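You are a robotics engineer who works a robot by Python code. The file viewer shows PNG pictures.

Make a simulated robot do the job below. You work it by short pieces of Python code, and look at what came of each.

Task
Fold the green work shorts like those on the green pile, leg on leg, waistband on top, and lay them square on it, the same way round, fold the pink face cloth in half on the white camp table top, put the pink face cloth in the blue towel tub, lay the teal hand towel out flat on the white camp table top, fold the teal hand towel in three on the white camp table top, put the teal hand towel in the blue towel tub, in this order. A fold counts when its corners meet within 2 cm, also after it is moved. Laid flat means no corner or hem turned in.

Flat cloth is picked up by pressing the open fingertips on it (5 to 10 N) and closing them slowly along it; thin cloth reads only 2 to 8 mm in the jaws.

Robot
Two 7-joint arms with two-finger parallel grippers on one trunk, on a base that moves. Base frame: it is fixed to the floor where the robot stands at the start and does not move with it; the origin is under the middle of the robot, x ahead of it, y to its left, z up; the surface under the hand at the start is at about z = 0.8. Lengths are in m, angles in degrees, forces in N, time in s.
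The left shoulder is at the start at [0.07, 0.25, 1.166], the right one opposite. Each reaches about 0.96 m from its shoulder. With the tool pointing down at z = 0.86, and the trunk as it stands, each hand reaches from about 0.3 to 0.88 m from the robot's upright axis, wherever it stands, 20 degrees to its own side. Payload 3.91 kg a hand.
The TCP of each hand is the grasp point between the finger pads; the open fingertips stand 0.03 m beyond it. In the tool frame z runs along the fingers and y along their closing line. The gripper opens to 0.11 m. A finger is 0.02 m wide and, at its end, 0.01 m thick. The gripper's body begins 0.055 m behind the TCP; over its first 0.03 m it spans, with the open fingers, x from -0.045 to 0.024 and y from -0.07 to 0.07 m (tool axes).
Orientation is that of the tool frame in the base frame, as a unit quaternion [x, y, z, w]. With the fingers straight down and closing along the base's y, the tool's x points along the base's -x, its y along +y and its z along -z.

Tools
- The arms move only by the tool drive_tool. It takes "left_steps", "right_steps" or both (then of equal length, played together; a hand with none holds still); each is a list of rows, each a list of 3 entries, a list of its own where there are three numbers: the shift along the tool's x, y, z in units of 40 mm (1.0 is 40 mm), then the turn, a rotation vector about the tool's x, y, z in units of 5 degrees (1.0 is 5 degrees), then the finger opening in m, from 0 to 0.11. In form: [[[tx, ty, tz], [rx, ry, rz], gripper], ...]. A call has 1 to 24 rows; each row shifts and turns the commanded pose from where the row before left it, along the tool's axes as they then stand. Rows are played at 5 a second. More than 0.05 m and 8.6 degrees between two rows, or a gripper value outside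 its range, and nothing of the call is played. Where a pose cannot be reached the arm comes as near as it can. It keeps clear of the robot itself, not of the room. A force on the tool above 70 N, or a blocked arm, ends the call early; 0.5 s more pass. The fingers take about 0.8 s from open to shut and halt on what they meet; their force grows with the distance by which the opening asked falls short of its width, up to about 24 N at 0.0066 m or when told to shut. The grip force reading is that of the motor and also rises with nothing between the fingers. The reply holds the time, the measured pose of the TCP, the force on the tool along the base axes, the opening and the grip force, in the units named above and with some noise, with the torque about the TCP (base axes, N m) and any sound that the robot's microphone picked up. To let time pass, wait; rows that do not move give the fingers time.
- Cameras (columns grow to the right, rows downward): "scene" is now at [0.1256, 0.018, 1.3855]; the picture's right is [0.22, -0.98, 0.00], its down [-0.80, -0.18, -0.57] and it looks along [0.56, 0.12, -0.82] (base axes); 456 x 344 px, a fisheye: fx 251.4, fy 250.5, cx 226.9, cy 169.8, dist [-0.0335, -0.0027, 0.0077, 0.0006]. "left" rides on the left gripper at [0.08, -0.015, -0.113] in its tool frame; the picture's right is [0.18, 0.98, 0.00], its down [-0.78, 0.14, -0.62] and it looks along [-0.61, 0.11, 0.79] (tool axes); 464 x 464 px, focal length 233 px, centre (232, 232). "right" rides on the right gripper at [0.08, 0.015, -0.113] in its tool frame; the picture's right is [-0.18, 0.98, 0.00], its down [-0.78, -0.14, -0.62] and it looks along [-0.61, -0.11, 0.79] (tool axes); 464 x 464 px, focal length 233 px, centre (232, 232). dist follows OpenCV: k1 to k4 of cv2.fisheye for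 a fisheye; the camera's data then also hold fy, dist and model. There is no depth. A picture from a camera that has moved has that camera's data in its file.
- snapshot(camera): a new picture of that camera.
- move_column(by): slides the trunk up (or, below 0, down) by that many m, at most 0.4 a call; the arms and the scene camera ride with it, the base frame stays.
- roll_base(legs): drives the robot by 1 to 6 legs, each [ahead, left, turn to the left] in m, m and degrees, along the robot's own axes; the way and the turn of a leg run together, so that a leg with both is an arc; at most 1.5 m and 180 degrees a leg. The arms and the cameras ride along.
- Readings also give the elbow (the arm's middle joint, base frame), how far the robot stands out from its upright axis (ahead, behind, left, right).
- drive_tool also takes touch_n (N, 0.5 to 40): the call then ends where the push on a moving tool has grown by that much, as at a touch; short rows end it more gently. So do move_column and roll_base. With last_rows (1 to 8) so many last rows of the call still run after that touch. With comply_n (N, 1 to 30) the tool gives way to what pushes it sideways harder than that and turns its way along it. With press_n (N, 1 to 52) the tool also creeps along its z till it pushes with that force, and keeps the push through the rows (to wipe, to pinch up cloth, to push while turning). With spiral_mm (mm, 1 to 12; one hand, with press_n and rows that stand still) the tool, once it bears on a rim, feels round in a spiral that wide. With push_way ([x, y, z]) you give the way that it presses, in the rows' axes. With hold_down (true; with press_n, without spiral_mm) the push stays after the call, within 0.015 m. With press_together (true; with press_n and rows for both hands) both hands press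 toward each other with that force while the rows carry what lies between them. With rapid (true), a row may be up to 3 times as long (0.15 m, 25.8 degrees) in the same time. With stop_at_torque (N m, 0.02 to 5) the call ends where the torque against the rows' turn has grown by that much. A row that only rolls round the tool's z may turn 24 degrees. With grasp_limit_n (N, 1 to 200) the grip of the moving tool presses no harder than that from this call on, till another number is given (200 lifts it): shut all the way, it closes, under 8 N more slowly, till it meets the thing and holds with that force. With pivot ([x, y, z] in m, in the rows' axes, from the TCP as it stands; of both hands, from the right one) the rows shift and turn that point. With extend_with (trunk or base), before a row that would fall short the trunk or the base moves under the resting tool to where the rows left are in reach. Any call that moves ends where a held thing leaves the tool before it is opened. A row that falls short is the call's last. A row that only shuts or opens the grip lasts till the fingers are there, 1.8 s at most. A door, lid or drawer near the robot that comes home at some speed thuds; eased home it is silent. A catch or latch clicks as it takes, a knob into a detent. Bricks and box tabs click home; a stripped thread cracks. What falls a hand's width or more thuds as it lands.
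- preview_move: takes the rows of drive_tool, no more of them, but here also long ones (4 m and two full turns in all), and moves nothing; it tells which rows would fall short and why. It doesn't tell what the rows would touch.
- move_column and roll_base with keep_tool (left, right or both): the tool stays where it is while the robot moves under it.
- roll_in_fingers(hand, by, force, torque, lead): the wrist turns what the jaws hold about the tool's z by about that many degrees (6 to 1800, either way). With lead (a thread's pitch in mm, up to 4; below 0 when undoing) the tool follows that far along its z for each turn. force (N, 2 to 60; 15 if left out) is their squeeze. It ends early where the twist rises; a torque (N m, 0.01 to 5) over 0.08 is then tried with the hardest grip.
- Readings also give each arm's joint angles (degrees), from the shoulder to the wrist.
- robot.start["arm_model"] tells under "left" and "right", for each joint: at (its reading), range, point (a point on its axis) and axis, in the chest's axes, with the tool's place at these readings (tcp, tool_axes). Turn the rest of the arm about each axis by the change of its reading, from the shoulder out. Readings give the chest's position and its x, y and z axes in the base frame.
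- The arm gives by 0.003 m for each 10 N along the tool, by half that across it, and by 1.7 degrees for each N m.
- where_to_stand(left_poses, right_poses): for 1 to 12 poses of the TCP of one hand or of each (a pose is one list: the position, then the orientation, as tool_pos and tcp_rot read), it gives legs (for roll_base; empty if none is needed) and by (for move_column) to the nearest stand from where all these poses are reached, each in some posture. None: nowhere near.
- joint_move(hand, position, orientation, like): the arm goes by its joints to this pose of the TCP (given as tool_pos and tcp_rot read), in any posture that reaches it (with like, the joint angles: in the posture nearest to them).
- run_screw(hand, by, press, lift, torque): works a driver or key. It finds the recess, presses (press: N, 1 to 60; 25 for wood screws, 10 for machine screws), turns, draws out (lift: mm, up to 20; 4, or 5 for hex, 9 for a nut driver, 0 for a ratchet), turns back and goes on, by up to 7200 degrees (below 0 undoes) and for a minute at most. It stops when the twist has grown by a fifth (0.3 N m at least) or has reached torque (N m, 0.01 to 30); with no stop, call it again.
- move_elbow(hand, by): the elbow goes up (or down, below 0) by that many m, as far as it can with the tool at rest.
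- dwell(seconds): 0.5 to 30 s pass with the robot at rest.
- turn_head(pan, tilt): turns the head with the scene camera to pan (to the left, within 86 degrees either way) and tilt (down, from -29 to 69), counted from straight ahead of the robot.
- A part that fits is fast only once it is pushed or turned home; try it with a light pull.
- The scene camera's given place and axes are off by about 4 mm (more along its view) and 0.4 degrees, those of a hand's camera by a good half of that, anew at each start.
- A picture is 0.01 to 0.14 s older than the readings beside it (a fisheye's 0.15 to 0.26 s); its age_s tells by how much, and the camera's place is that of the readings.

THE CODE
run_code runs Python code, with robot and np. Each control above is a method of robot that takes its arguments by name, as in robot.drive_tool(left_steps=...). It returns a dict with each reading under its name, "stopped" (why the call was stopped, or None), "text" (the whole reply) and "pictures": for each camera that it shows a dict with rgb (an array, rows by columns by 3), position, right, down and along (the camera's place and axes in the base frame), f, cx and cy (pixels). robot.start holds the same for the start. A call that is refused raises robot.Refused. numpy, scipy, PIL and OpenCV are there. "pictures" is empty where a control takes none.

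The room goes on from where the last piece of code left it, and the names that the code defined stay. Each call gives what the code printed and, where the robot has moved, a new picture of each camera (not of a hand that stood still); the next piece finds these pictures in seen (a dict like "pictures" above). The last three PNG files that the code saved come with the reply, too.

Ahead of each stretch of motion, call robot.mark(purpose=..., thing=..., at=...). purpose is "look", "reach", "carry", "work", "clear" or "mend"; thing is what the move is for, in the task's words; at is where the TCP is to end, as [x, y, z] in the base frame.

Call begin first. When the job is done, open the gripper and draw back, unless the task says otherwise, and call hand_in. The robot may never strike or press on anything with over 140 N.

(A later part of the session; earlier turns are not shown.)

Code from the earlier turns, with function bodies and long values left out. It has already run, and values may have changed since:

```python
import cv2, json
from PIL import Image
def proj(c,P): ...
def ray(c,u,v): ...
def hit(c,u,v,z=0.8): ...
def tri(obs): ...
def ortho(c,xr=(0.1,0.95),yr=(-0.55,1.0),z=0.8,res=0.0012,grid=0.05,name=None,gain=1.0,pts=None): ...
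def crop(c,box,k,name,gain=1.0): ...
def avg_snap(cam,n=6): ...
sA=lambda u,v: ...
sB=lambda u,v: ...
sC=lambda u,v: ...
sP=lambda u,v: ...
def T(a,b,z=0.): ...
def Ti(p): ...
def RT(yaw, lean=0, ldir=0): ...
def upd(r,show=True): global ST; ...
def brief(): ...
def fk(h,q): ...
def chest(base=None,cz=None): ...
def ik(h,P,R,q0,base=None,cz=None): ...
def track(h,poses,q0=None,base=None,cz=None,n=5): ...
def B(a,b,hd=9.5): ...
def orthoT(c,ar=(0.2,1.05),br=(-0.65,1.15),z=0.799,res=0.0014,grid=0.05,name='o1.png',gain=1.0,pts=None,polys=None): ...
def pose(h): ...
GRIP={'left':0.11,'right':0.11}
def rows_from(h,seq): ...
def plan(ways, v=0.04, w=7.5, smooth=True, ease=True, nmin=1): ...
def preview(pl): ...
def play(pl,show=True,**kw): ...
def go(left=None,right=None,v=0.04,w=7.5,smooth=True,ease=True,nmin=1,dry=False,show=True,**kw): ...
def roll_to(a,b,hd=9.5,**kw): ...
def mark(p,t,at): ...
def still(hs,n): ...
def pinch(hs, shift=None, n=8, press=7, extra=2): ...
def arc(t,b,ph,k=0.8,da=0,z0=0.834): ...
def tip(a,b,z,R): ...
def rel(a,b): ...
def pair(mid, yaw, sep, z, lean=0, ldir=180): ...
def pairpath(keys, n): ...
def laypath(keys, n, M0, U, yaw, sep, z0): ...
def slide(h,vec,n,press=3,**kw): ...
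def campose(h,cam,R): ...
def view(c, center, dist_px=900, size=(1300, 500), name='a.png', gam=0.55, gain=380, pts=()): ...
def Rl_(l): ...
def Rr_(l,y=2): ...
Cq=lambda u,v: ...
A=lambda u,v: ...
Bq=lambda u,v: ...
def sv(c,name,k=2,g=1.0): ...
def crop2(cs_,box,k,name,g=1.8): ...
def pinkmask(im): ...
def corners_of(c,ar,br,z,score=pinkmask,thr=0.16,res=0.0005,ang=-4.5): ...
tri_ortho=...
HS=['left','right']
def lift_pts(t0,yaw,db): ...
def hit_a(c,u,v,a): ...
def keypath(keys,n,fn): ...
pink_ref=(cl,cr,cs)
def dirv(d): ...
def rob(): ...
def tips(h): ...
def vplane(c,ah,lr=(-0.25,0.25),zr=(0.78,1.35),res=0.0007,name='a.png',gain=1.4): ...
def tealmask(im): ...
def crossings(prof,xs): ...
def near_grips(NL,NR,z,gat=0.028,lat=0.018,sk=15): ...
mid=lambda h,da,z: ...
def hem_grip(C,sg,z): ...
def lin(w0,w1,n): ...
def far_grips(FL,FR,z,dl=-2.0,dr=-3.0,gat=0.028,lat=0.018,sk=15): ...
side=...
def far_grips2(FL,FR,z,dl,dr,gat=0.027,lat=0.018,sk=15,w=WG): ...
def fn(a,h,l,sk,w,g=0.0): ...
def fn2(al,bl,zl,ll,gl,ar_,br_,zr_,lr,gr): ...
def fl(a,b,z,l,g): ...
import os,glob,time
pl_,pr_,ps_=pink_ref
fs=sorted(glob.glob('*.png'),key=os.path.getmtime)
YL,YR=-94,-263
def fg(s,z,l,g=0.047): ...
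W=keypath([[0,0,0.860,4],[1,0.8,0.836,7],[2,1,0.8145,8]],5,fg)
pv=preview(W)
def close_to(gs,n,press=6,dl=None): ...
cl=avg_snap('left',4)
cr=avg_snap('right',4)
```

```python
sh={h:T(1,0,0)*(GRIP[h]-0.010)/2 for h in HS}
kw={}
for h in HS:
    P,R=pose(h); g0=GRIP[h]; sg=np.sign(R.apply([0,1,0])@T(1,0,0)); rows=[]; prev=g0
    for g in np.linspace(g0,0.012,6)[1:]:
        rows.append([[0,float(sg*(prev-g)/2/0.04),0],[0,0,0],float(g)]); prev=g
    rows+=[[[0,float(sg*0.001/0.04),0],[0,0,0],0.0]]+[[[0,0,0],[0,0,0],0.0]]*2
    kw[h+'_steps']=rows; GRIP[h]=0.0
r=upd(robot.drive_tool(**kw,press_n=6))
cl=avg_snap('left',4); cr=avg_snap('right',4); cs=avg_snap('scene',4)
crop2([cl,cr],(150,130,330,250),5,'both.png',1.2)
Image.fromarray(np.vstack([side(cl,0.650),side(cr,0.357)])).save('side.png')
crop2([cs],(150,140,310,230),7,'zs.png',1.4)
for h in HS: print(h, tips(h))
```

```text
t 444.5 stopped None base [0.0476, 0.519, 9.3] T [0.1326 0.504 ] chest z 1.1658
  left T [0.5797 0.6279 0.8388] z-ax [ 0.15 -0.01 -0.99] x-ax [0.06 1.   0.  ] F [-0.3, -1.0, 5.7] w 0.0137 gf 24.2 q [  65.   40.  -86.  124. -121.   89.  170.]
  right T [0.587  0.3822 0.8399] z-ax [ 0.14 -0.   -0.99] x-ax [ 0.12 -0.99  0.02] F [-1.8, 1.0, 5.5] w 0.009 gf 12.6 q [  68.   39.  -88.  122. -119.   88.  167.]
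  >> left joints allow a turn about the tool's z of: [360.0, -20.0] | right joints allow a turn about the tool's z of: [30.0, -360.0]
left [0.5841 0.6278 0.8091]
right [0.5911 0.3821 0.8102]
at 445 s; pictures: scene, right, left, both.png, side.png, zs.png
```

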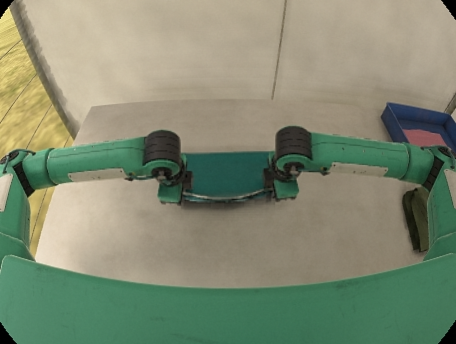

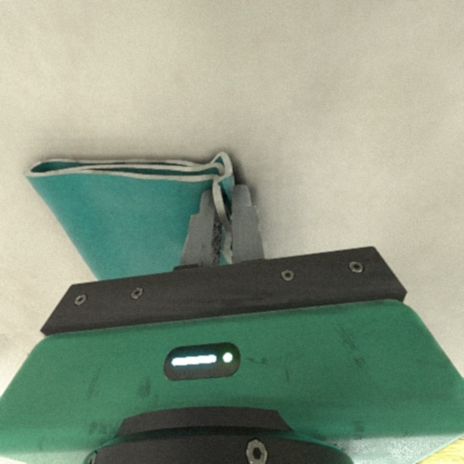

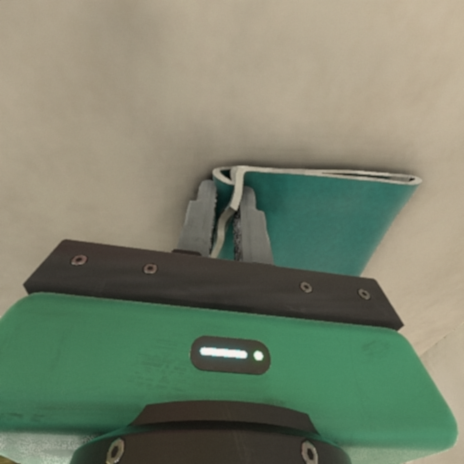

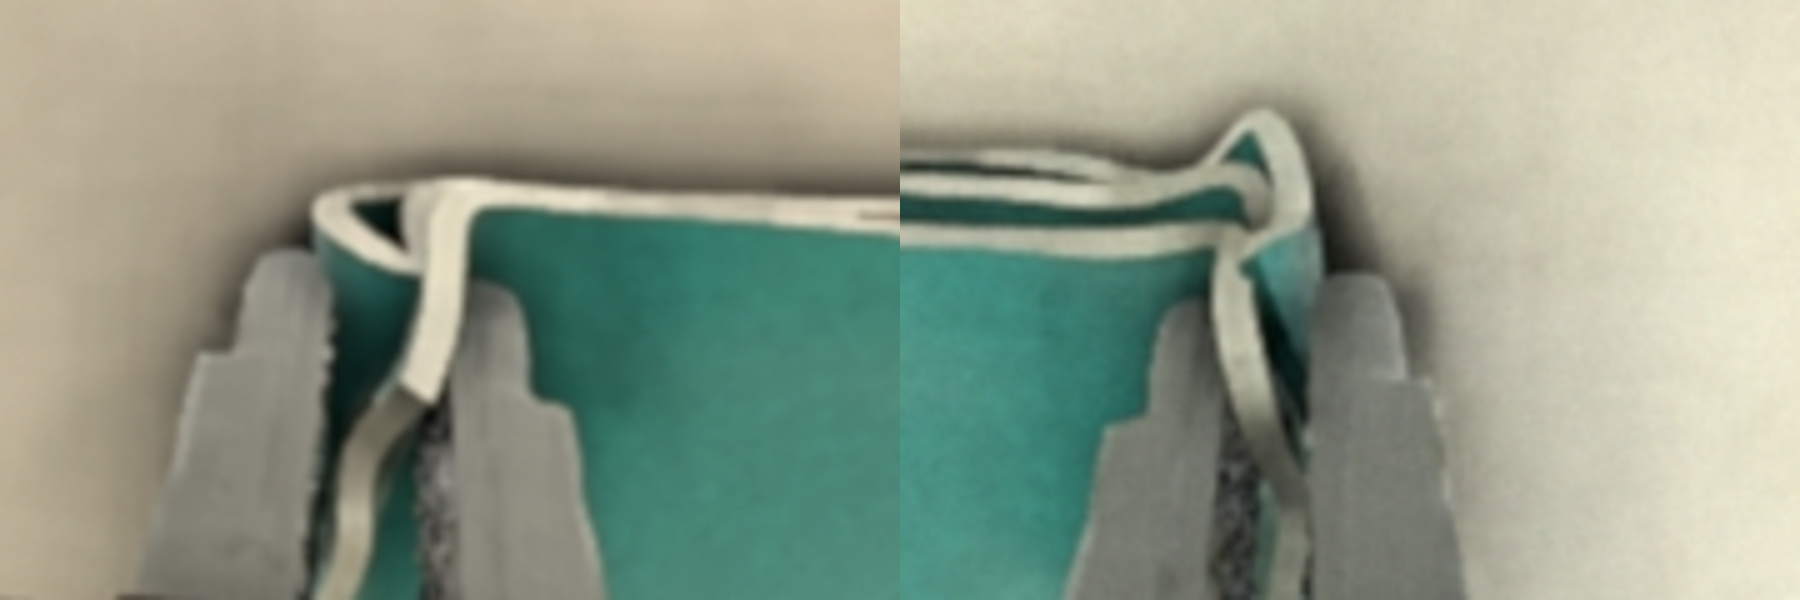

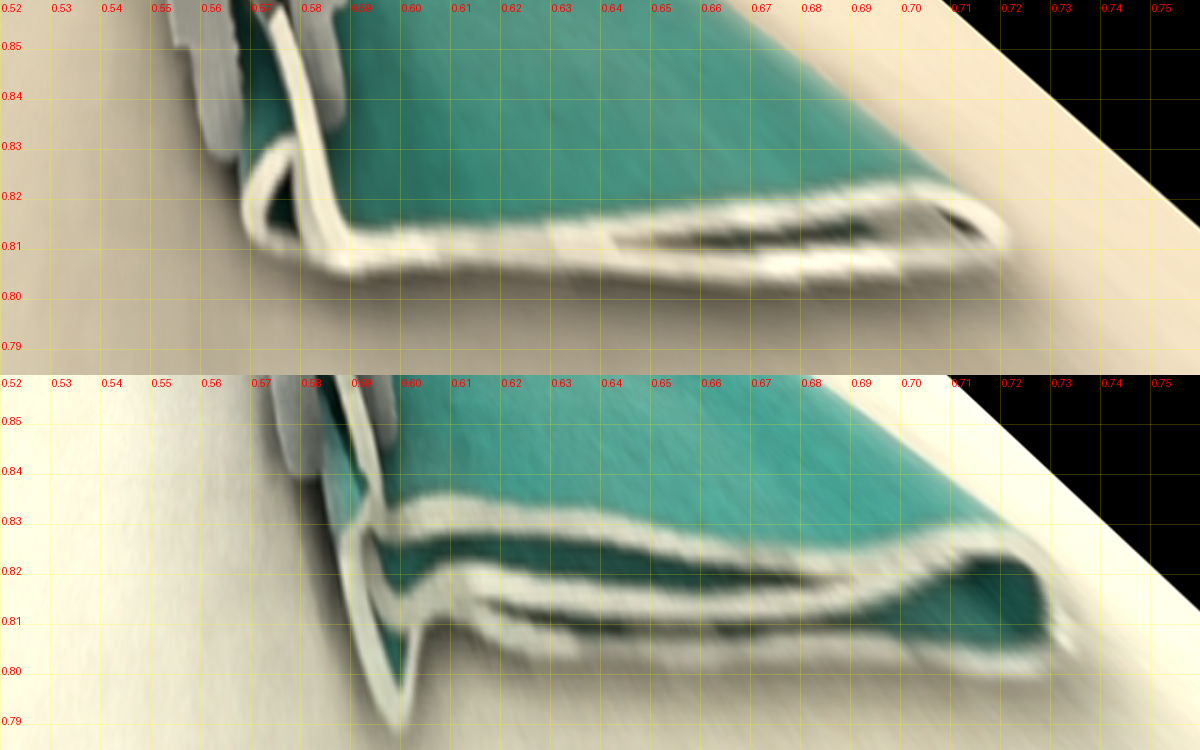

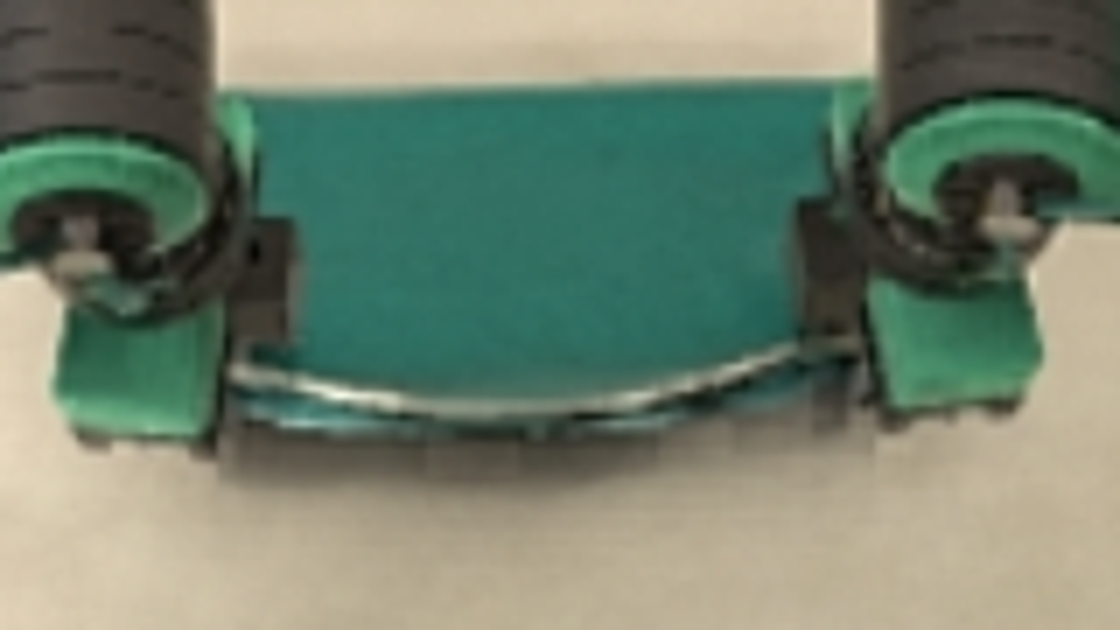

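```python
def ft(a,z,l,sp,b0=0.505,g=0.0):
    Rl=RT(YL,l,0); Rr=RT(YR,l,0)
    return {'left':(tip(a-0.0035,b0+sp/2,z,Rl),Rl,g),'right':(tip(a+0.0035,b0-sp/2,z,Rr),Rr,g)}
W=keypath([[0,0.5876,0.8097,8,0.2457],[1,0.592,0.828,7,0.248],[2,0.612,0.862,5,0.250]],5,ft)
pv=preview(W); print(pv['text'][:200])
if 'every row' in pv['text']:
    mark('carry','teal hand towel',tip(0.76,-0.203,0.83,pose('left')[1]))
    r=play(W)
cl=avg_snap('left',4); cr=avg_snap('right',4); cs=avg_snap('scene',4)
crop2([cl,cr],(100,100,380,260),3,'both.png',1.2)
Image.fromarray(np.vstack([side(cl,0.650,zr=(0.785,0.89)),side(cr,0.357,zr=(0.785,0.89))])).save('side.png')
crop2([cs],(150,120,310,230),6,'zs.png',1.4)
```

```text
rows 5 every row is in reach
every row is in reach
t 445.9 stopped None base [0.0476, 0.519, 9.3] T [0.1326 0.504 ] chest z 1.1657
  left T [0.6066 0.6296 0.8893] z-ax [ 0.08 -0.   -1.  ] x-ax [0.07 1.   0.01] F [1.3, -1.7, 0.2] w 0.0125 gf 21.1 q [  70.   39.  -81.  121. -110.   93.  165.]
  right T [0.6138 0.3794 0.8904] z-ax [ 0.09  0.01 -1.  ] x-ax [ 0.12 -0.99  0.01] F [-0.4, 1.9, -0.2] w 0.0086 gf 12.0 q [  72.   39.  -83.  120. -110.   92.  163.]
  >> left joints allow a turn about the tool's z of: [340.0, -10.0] | right joints allow a turn about the tool's z of: [10.0, -340.0]
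at 446 s; pictures: scene, right, left, both.png, side.png, zs.png
```

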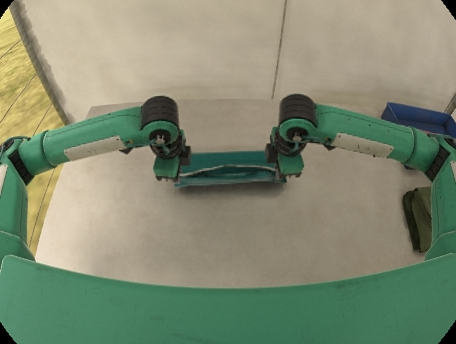

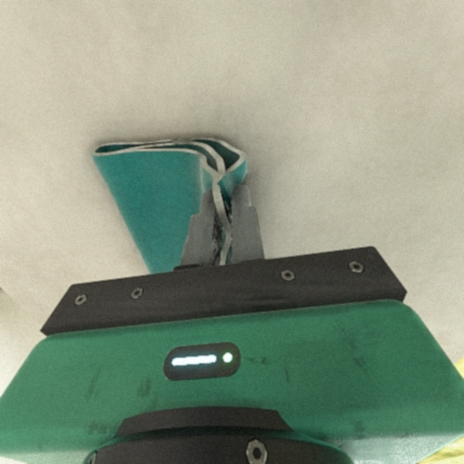

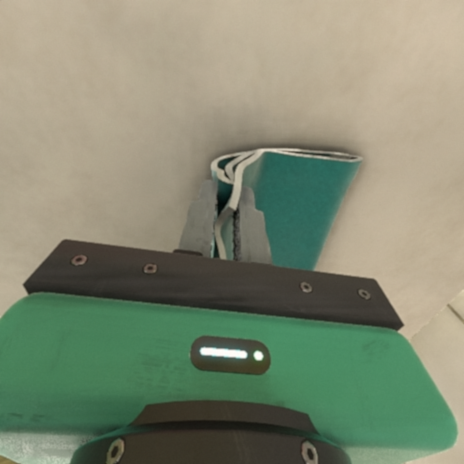

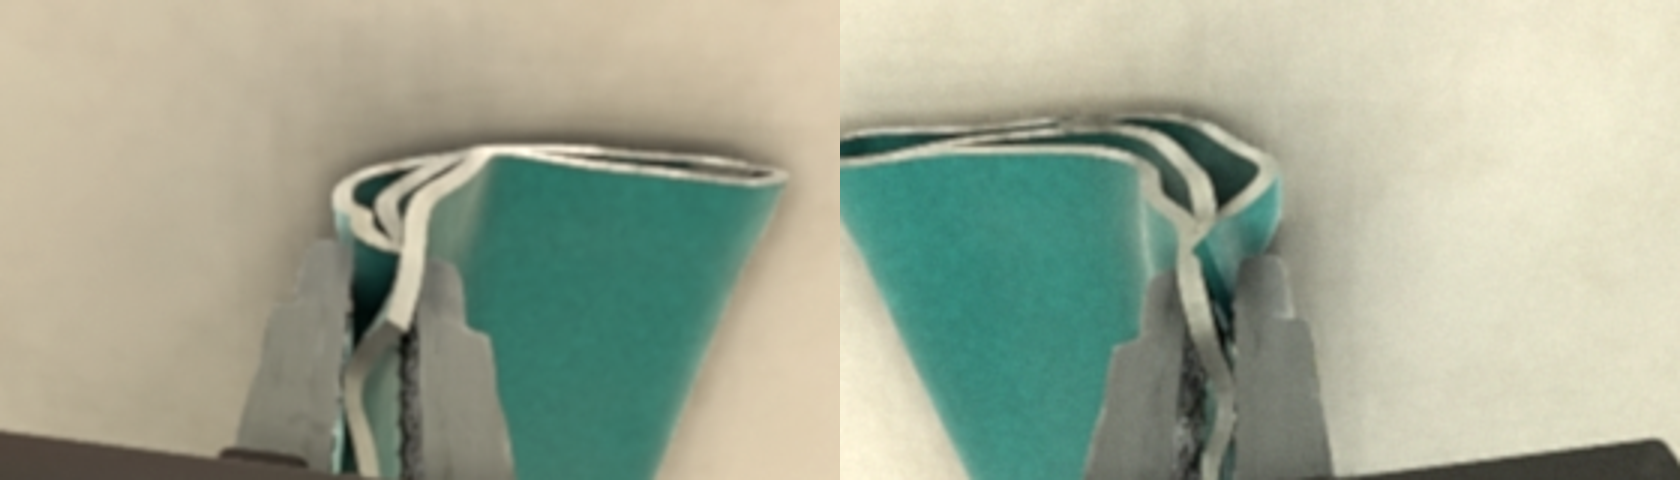

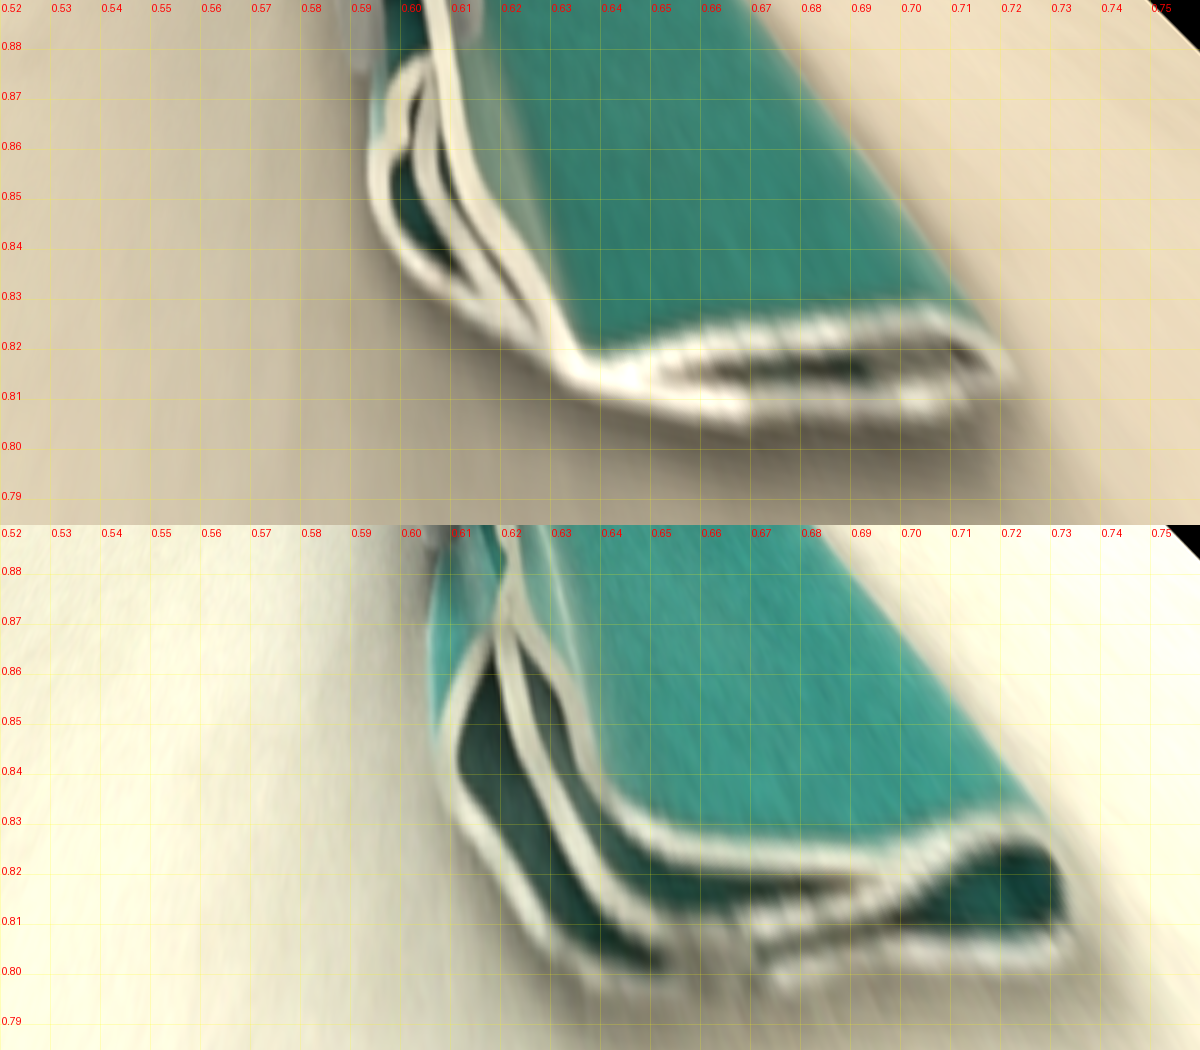

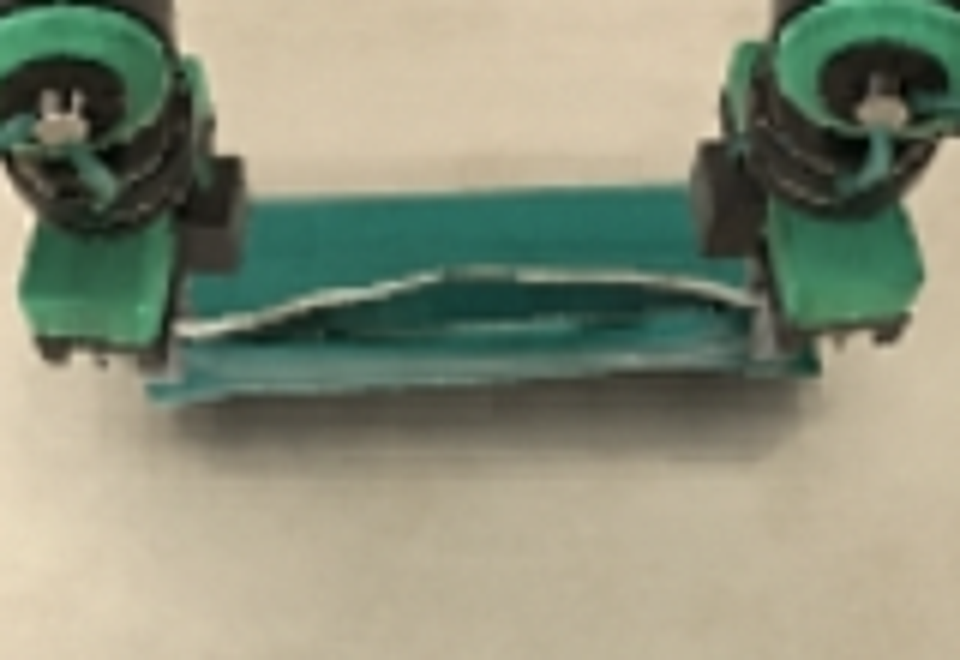

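```python
W=keypath([[0,0.612,0.862,5,0.250],[1,0.652,0.905,8,0.248],[2,0.697,0.955,11,0.2475],[3,0.715,1.02,13,0.2475],[3.8,0.72,1.08,14,0.2475]],13,ft)
pv=preview(W); print(pv['text'][:400])
if 'every row' in pv['text']:
    r=play(W)
cl=avg_snap('left',4); cr=avg_snap('right',4); cs=avg_snap('scene',4)
crop2([cl,cr],(130,100,330,260),4,'both.png',1.2)
sv(cs,'zs.png',2,1.2)
```

```text
rows 13 every row is in reach
every row is in reach
t 449.1 stopped None base [0.0476, 0.519, 9.3] T [0.1326 0.504 ] chest z 1.1658
  left T [0.7103 0.6285 1.1089] z-ax [ 0.24  0.   -0.97] x-ax [0.06 1.   0.02] F [1.1, -0.2, -0.5] w 0.0125 gf 21.2 q [ 93.  34. -74. 106. -96. 102. 156.]
  right T [0.716  0.3828 1.1085] z-ax [ 0.24 -0.   -0.97] x-ax [ 0.12 -0.99  0.03] F [0.0, 0.4, 0.1] w 0.0086 gf 11.9 q [ 92.  33. -73. 105. -97. 102. 153.]
  >> left joints allow a turn about the tool's z of: [320.0, -20.0] | right joints allow a turn about the tool's z of: [20.0, -320.0]
at 450 s; pictures: scene, right, left, both.png, zs.png
```

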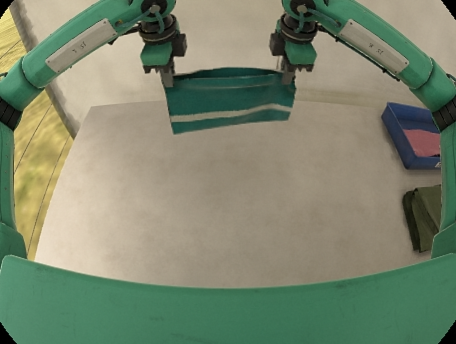

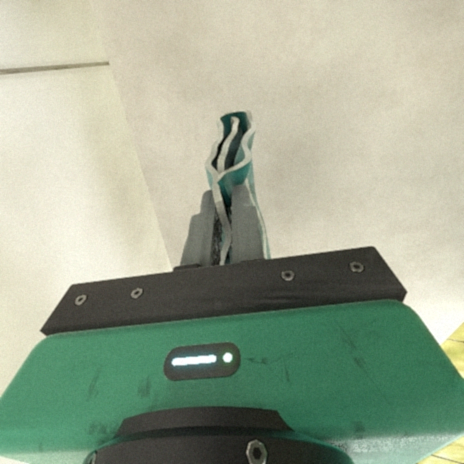

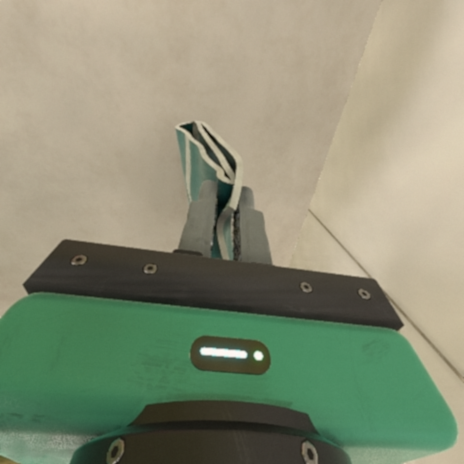

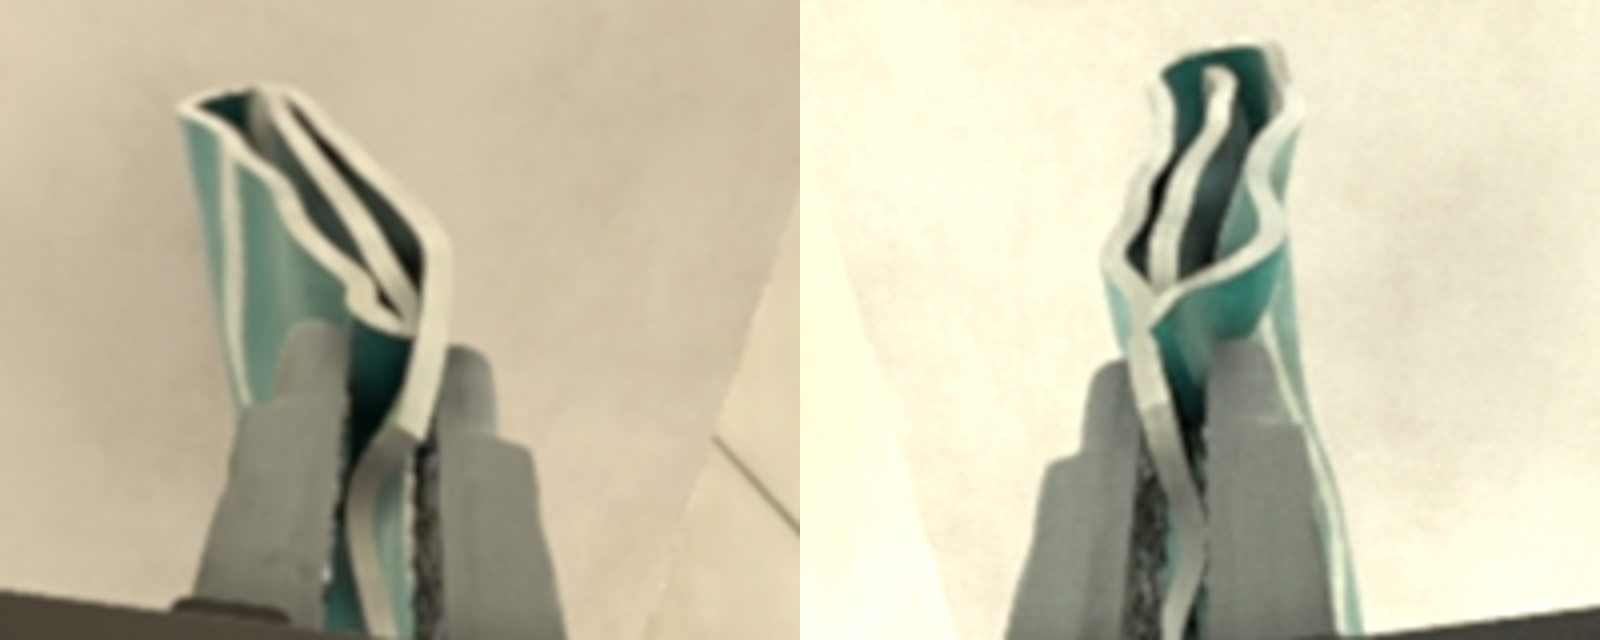

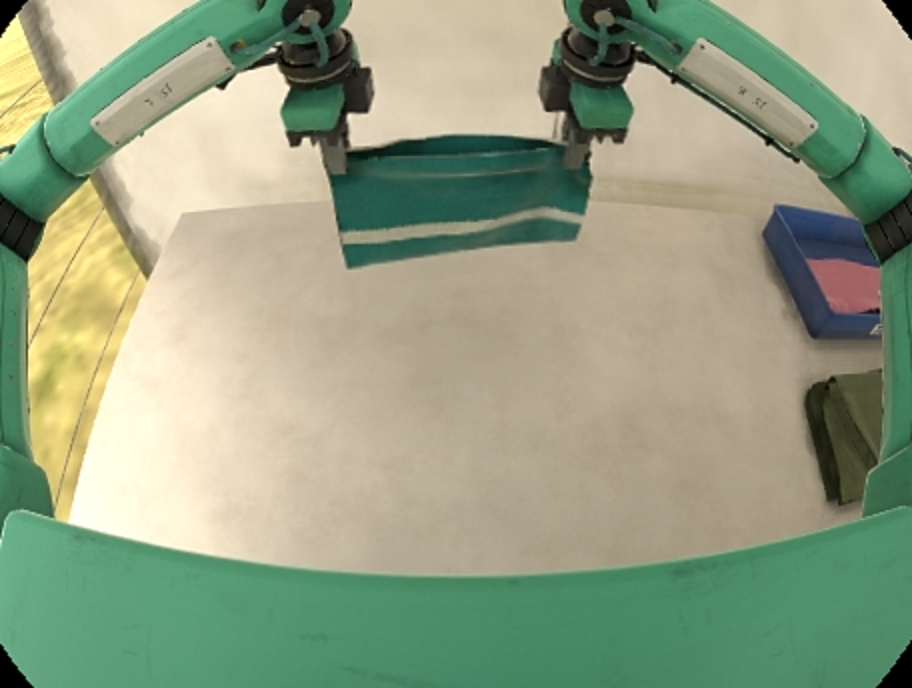

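```python
r=roll_to(0.08,-0.275,9.5)
cs=avg_snap('scene',4); cl=avg_snap('left',4); cr=avg_snap('right',4)
sv(cs,'zs.png',2,1.2)
crop2([cl,cr],(0,0,464,464),2,'both.png',1.2)
tri_ortho([cl,cr,cs],(0.64,0.97),(-0.58,-0.10),0.812,0.0008,'tri.png',1.2)
for h in HS: print(h, tips(h))
```

```text
t 454.9 stopped None base [0.1181, -0.273, 8.5] T [ 0.0714 -0.2887] chest z 1.1659
  left T [ 0.6536 -0.1711  1.1091] z-ax [ 0.24  0.   -0.97] x-ax [0.08 1.   0.02] F [0.8, -0.8, -0.3] w 0.0125 gf 20.7 q [ 93.  34. -74. 106. -96. 102. 156.]
  right T [ 0.6552 -0.417   1.1086] z-ax [ 0.24 -0.01 -0.97] x-ax [ 0.11 -0.99  0.03] F [0.0, 0.3, 0.1] w 0.0086 gf 12.0 q [ 92.  33. -73. 105. -97. 102. 153.]
left [ 0.6607 -0.1711  1.0799]
right [ 0.6624 -0.4172  1.0795]
at 456 s; pictures: scene, right, left, zs.png, both.png, tri.png
```

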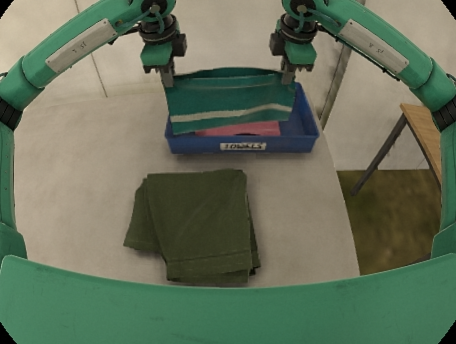

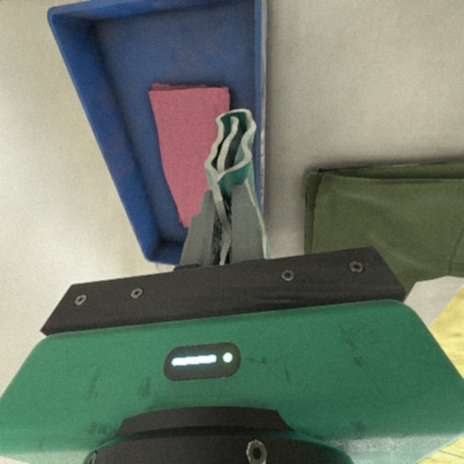

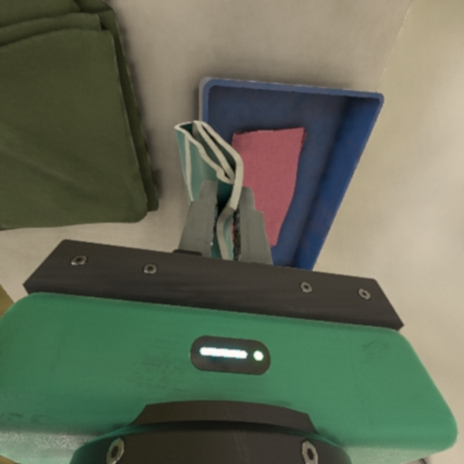

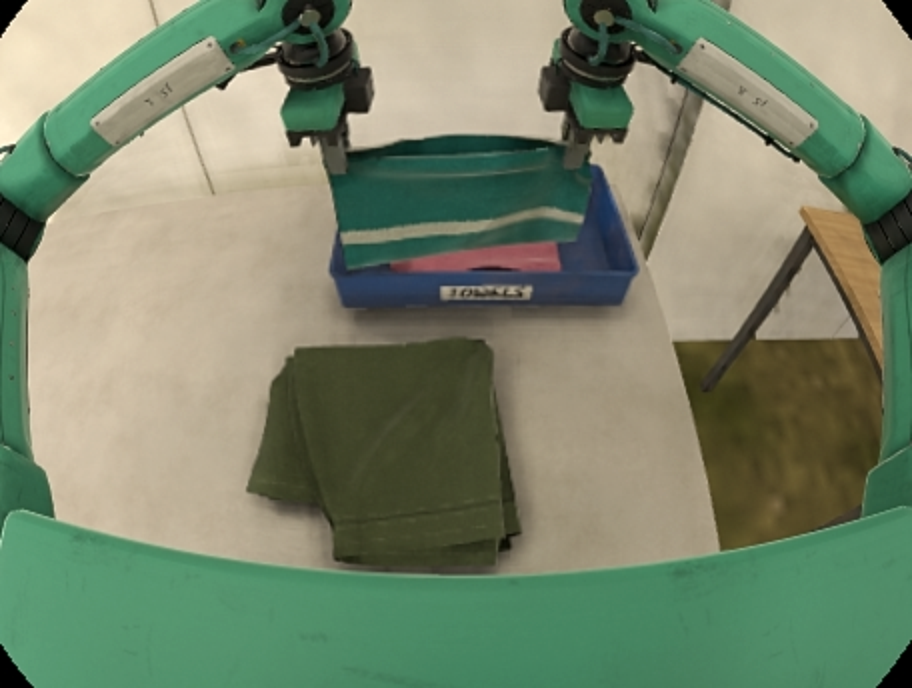

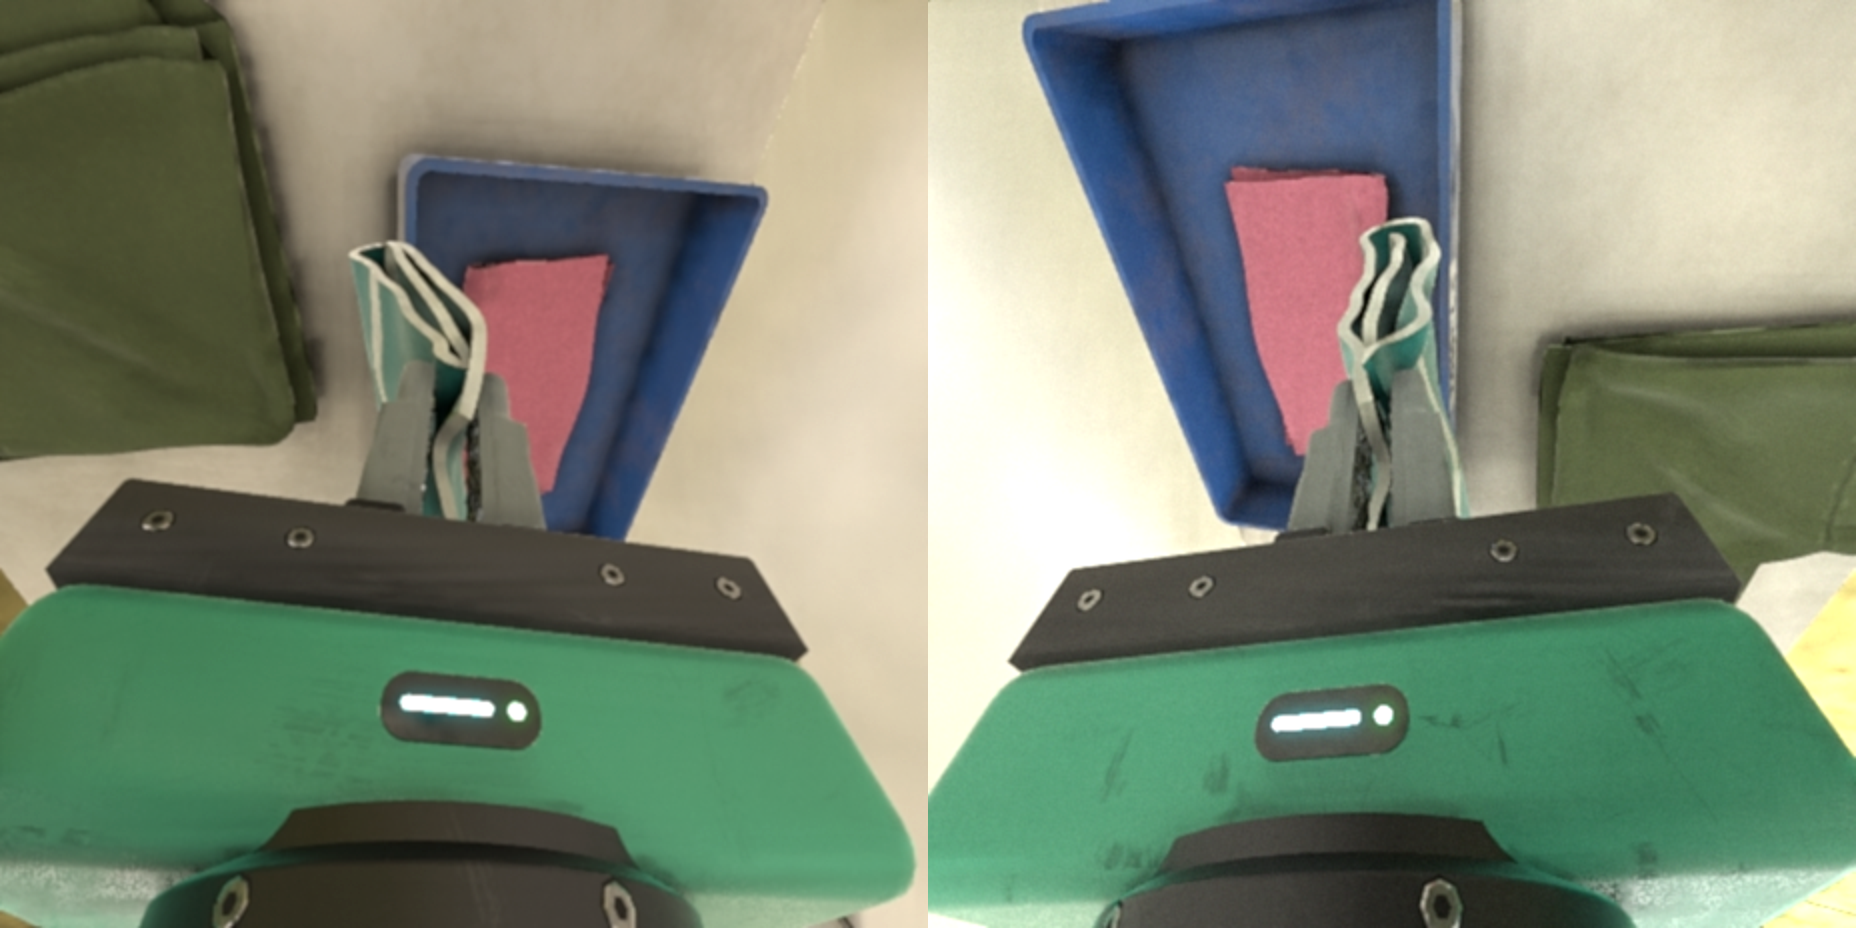

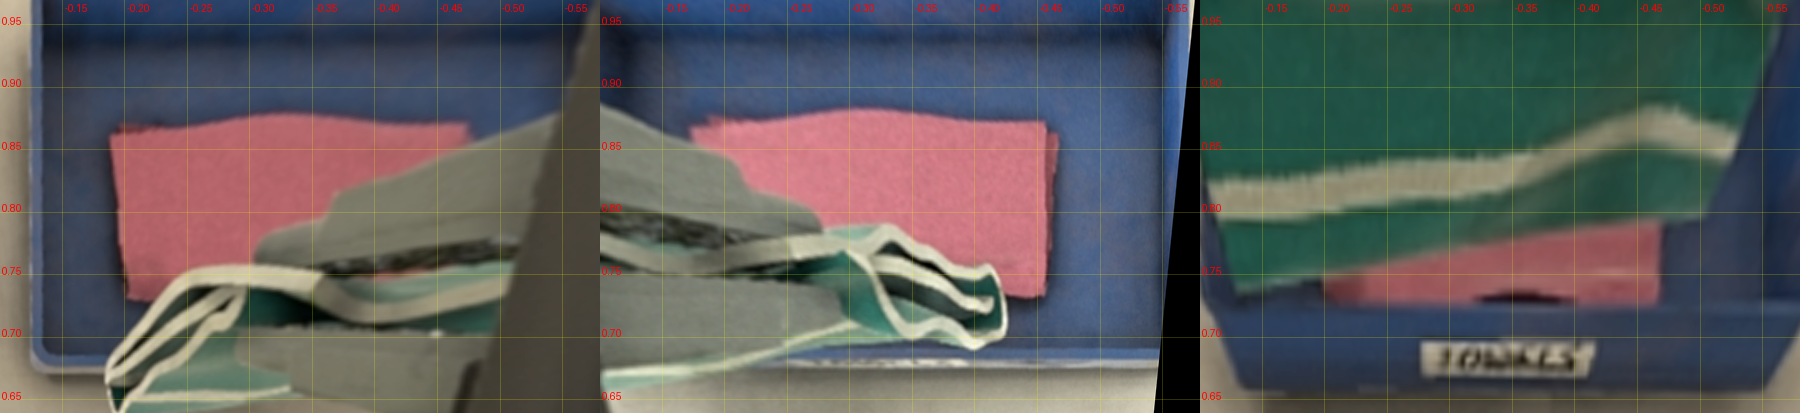

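```python
A=side(cl,-0.150,ar=(0.58,0.74),zr=(0.89,1.12),res=0.0003); B=side(cr,-0.441,ar=(0.58,0.74),zr=(0.89,1.12),res=0.0003)
Image.fromarray(np.hstack([A,B])).save('side.png')
# bottom corners: scene + hand camera triangulation
def ray(c,u,v):
    p=hit(c,u,v,0.0) if True else None
    o=np.array(c['position']); d=np.array(p)-o; return o,d/np.linalg.norm(d)
def triang(rs):
    A=np.zeros((3,3)); b=np.zeros(3)
    for o,d in rs: M=np.eye(3)-np.outer(d,d); A+=M; b+=M@o
    x=np.linalg.solve(A,b); return Ti(x),[round(float(np.linalg.norm(np.cross(x-o,d))),4) for o,d in rs]
try:
    print('L bottom',triang([ray(cl,176.5,127),ray(cs,174,134.5)]))
    print('R bottom',triang([ray(cr,249,112),ray(cs,288.5,120)]))
except Exception as e: print(e)
```

```text
maximum recursion depth exceeded
at 456 s; pictures: side.png
```

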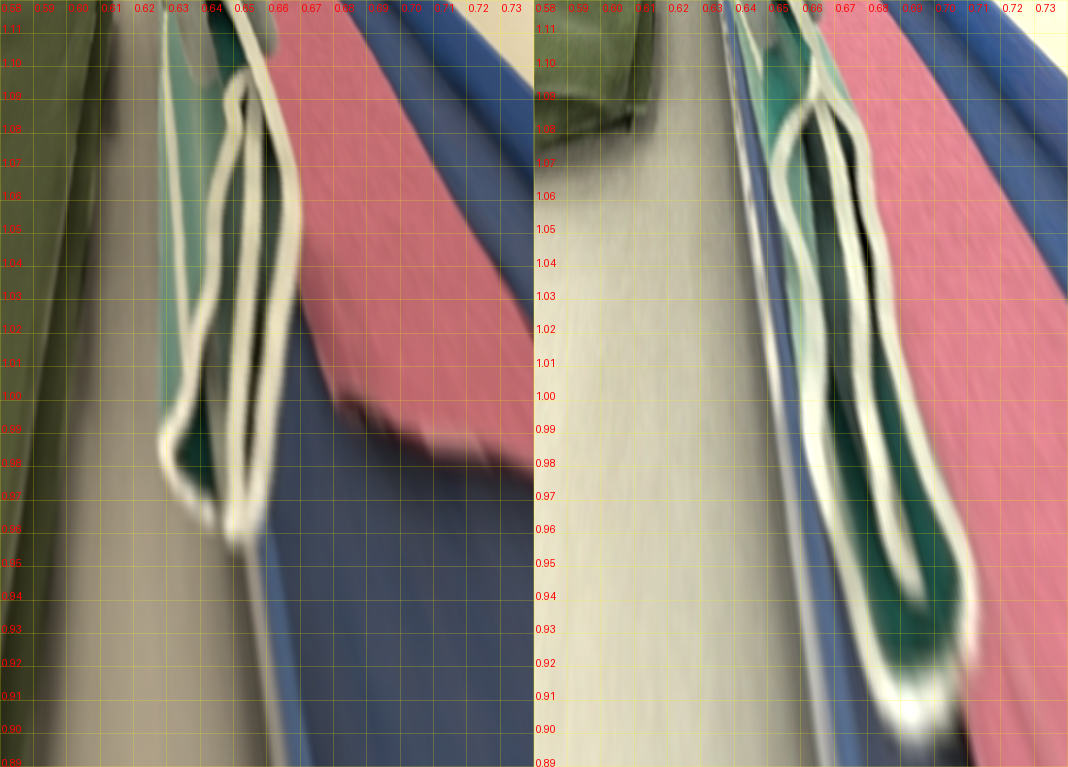

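```python
print({k:(v if k!='rgb' else None) for k,v in cs.items()})
def ray(c,u,v):
    x=(u-c['cx'])/c['f']; y=(v-c['cy'])/c.get('fy',c['f'])
    if c.get('dist') is not None and 'fish' in str(c.get('model','')):
        p=cv2.fisheye.undistortPoints(np.array([[[x,y]]],float),np.eye(3),np.array(c['dist'],float)); x,y=p[0,0]
    d=x*np.array(c['right'])+y*np.array(c['down'])+np.array(c['along']); return d/np.linalg.norm(d)
print(proj(cs,hit(cs,100,80,0.8)),proj(cl,hit(cl,100,80,0.8)))
def oray(c,u,v): return np.array(c['position']),ray(c,u,v)
print('L bottom',triang([oray(cl,176.5,127),oray(cs,174,134.5)]))
print('R bottom',triang([oray(cr,249,112),oray(cs,288.5,120)]))
```

```text
{'position': array([ 0.245 , -0.2527,  1.3848]), 'right': array([ 0.1479, -0.989 ,  0.    ]), 'down': array([-0.813 , -0.1216, -0.5694]), 'along': array([ 0.5631,  0.0842, -0.8221]), 'f': 251.4, 'cx': 226.9, 'cy': 169.8, 'fy': 250.5, 'dist': array([-0.0335, -0.0027,  0.0077,  0.0006]), 'model': 'fisheye', 'age_s': 0.189, 'rgb': None}
[99.9977 80.0117] [99.9612 79.9763]
L bottom (array([ 0.6312, -0.1644,  0.9248]), [0.0017, 0.0017])
R bottom (array([ 0.6711, -0.4521,  0.9399]), [0.009, 0.009])
at 456 s; pictures: none, as the robot has not moved
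```

```python
def fu(a,z,l,b0,yw,sp=0.2465,g=0.0):
    # yw: pair turned so that the left hand is ahead (deg)
    Rl=RT(YL-1-yw,l,0); Rr=RT(YR-1-yw,l,0); s,c_=np.sin(np.radians(yw))*sp/2,np.cos(np.radians(yw))*sp/2
    return {'left':(tip(a-0.001+s,b0+c_,z,Rl),Rl,g),'right':(tip(a+0.001-s,b0-c_,z,Rr),Rr,g)}
K=[[0,0.6615,1.08,14,-0.294,0],[1,0.745,1.065,18,-0.305,2],[2,0.83,1.028,22,-0.316,4.5],[2.8,0.872,0.985,25,-0.319,6]]
W=keypath(K,12,fu)
pv=preview(W); print(pv['text'][:600])
if 'every row' in pv['text']:
    mark('carry','teal hand towel',tip(0.765,-0.197,0.83,pose('left')[1]))
    r=play(W)
    cs=avg_snap('scene',4); cl=avg_snap('left',4); cr=avg_snap('right',4)
    A=side(cl,-0.182,ar=(0.78,0.97),zr=(0.79,1.02),res=0.0003); B=side(cr,-0.470,ar=(0.78,0.97),zr=(0.79,1.02),res=0.0003)
    Image.fromarray(np.hstack([A,B])).save('side.png')
    crop2([cl,cr],(80,40,380,280),3,'both.png',1.2)
    crop2([cs],(140,30,340,170),5,'zs.png',1.4)
    for h in HS: print(h, tips(h))
```

```text
rows 12 every row is in reach
every row is in reach
t 458.5 stopped None base [0.1181, -0.273, 8.5] T [ 0.0714 -0.2887] chest z 1.1659
  left T [ 0.8718 -0.1963  1.0117] z-ax [ 0.42 -0.   -0.91] x-ax [0.18 0.98 0.08] F [0.7, -0.7, -0.3] w 0.0121 gf 21.2 q [  87.   20.  -81.   69. -115.   80.  129.]
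  right T [ 0.8482 -0.4415  1.0125] z-ax [ 0.42  0.   -0.91] x-ax [ 0. -1.  0.] F [0.2, 0.6, 0.2] w 0.0086 gf 11.8 q [  85.   26.  -78.   76. -116.   81.  138.]
  >> left joints allow a turn about the tool's z of: [300.0, -60.0] | right joints allow a turn about the tool's z of: [60.0, -310.0]
left [ 0.8845 -0.1963  0.9845]
right [ 0.8608 -0.4415  0.9853]
at 459 s; pictures: scene, right, left, side.png, both.png, zs.png
```

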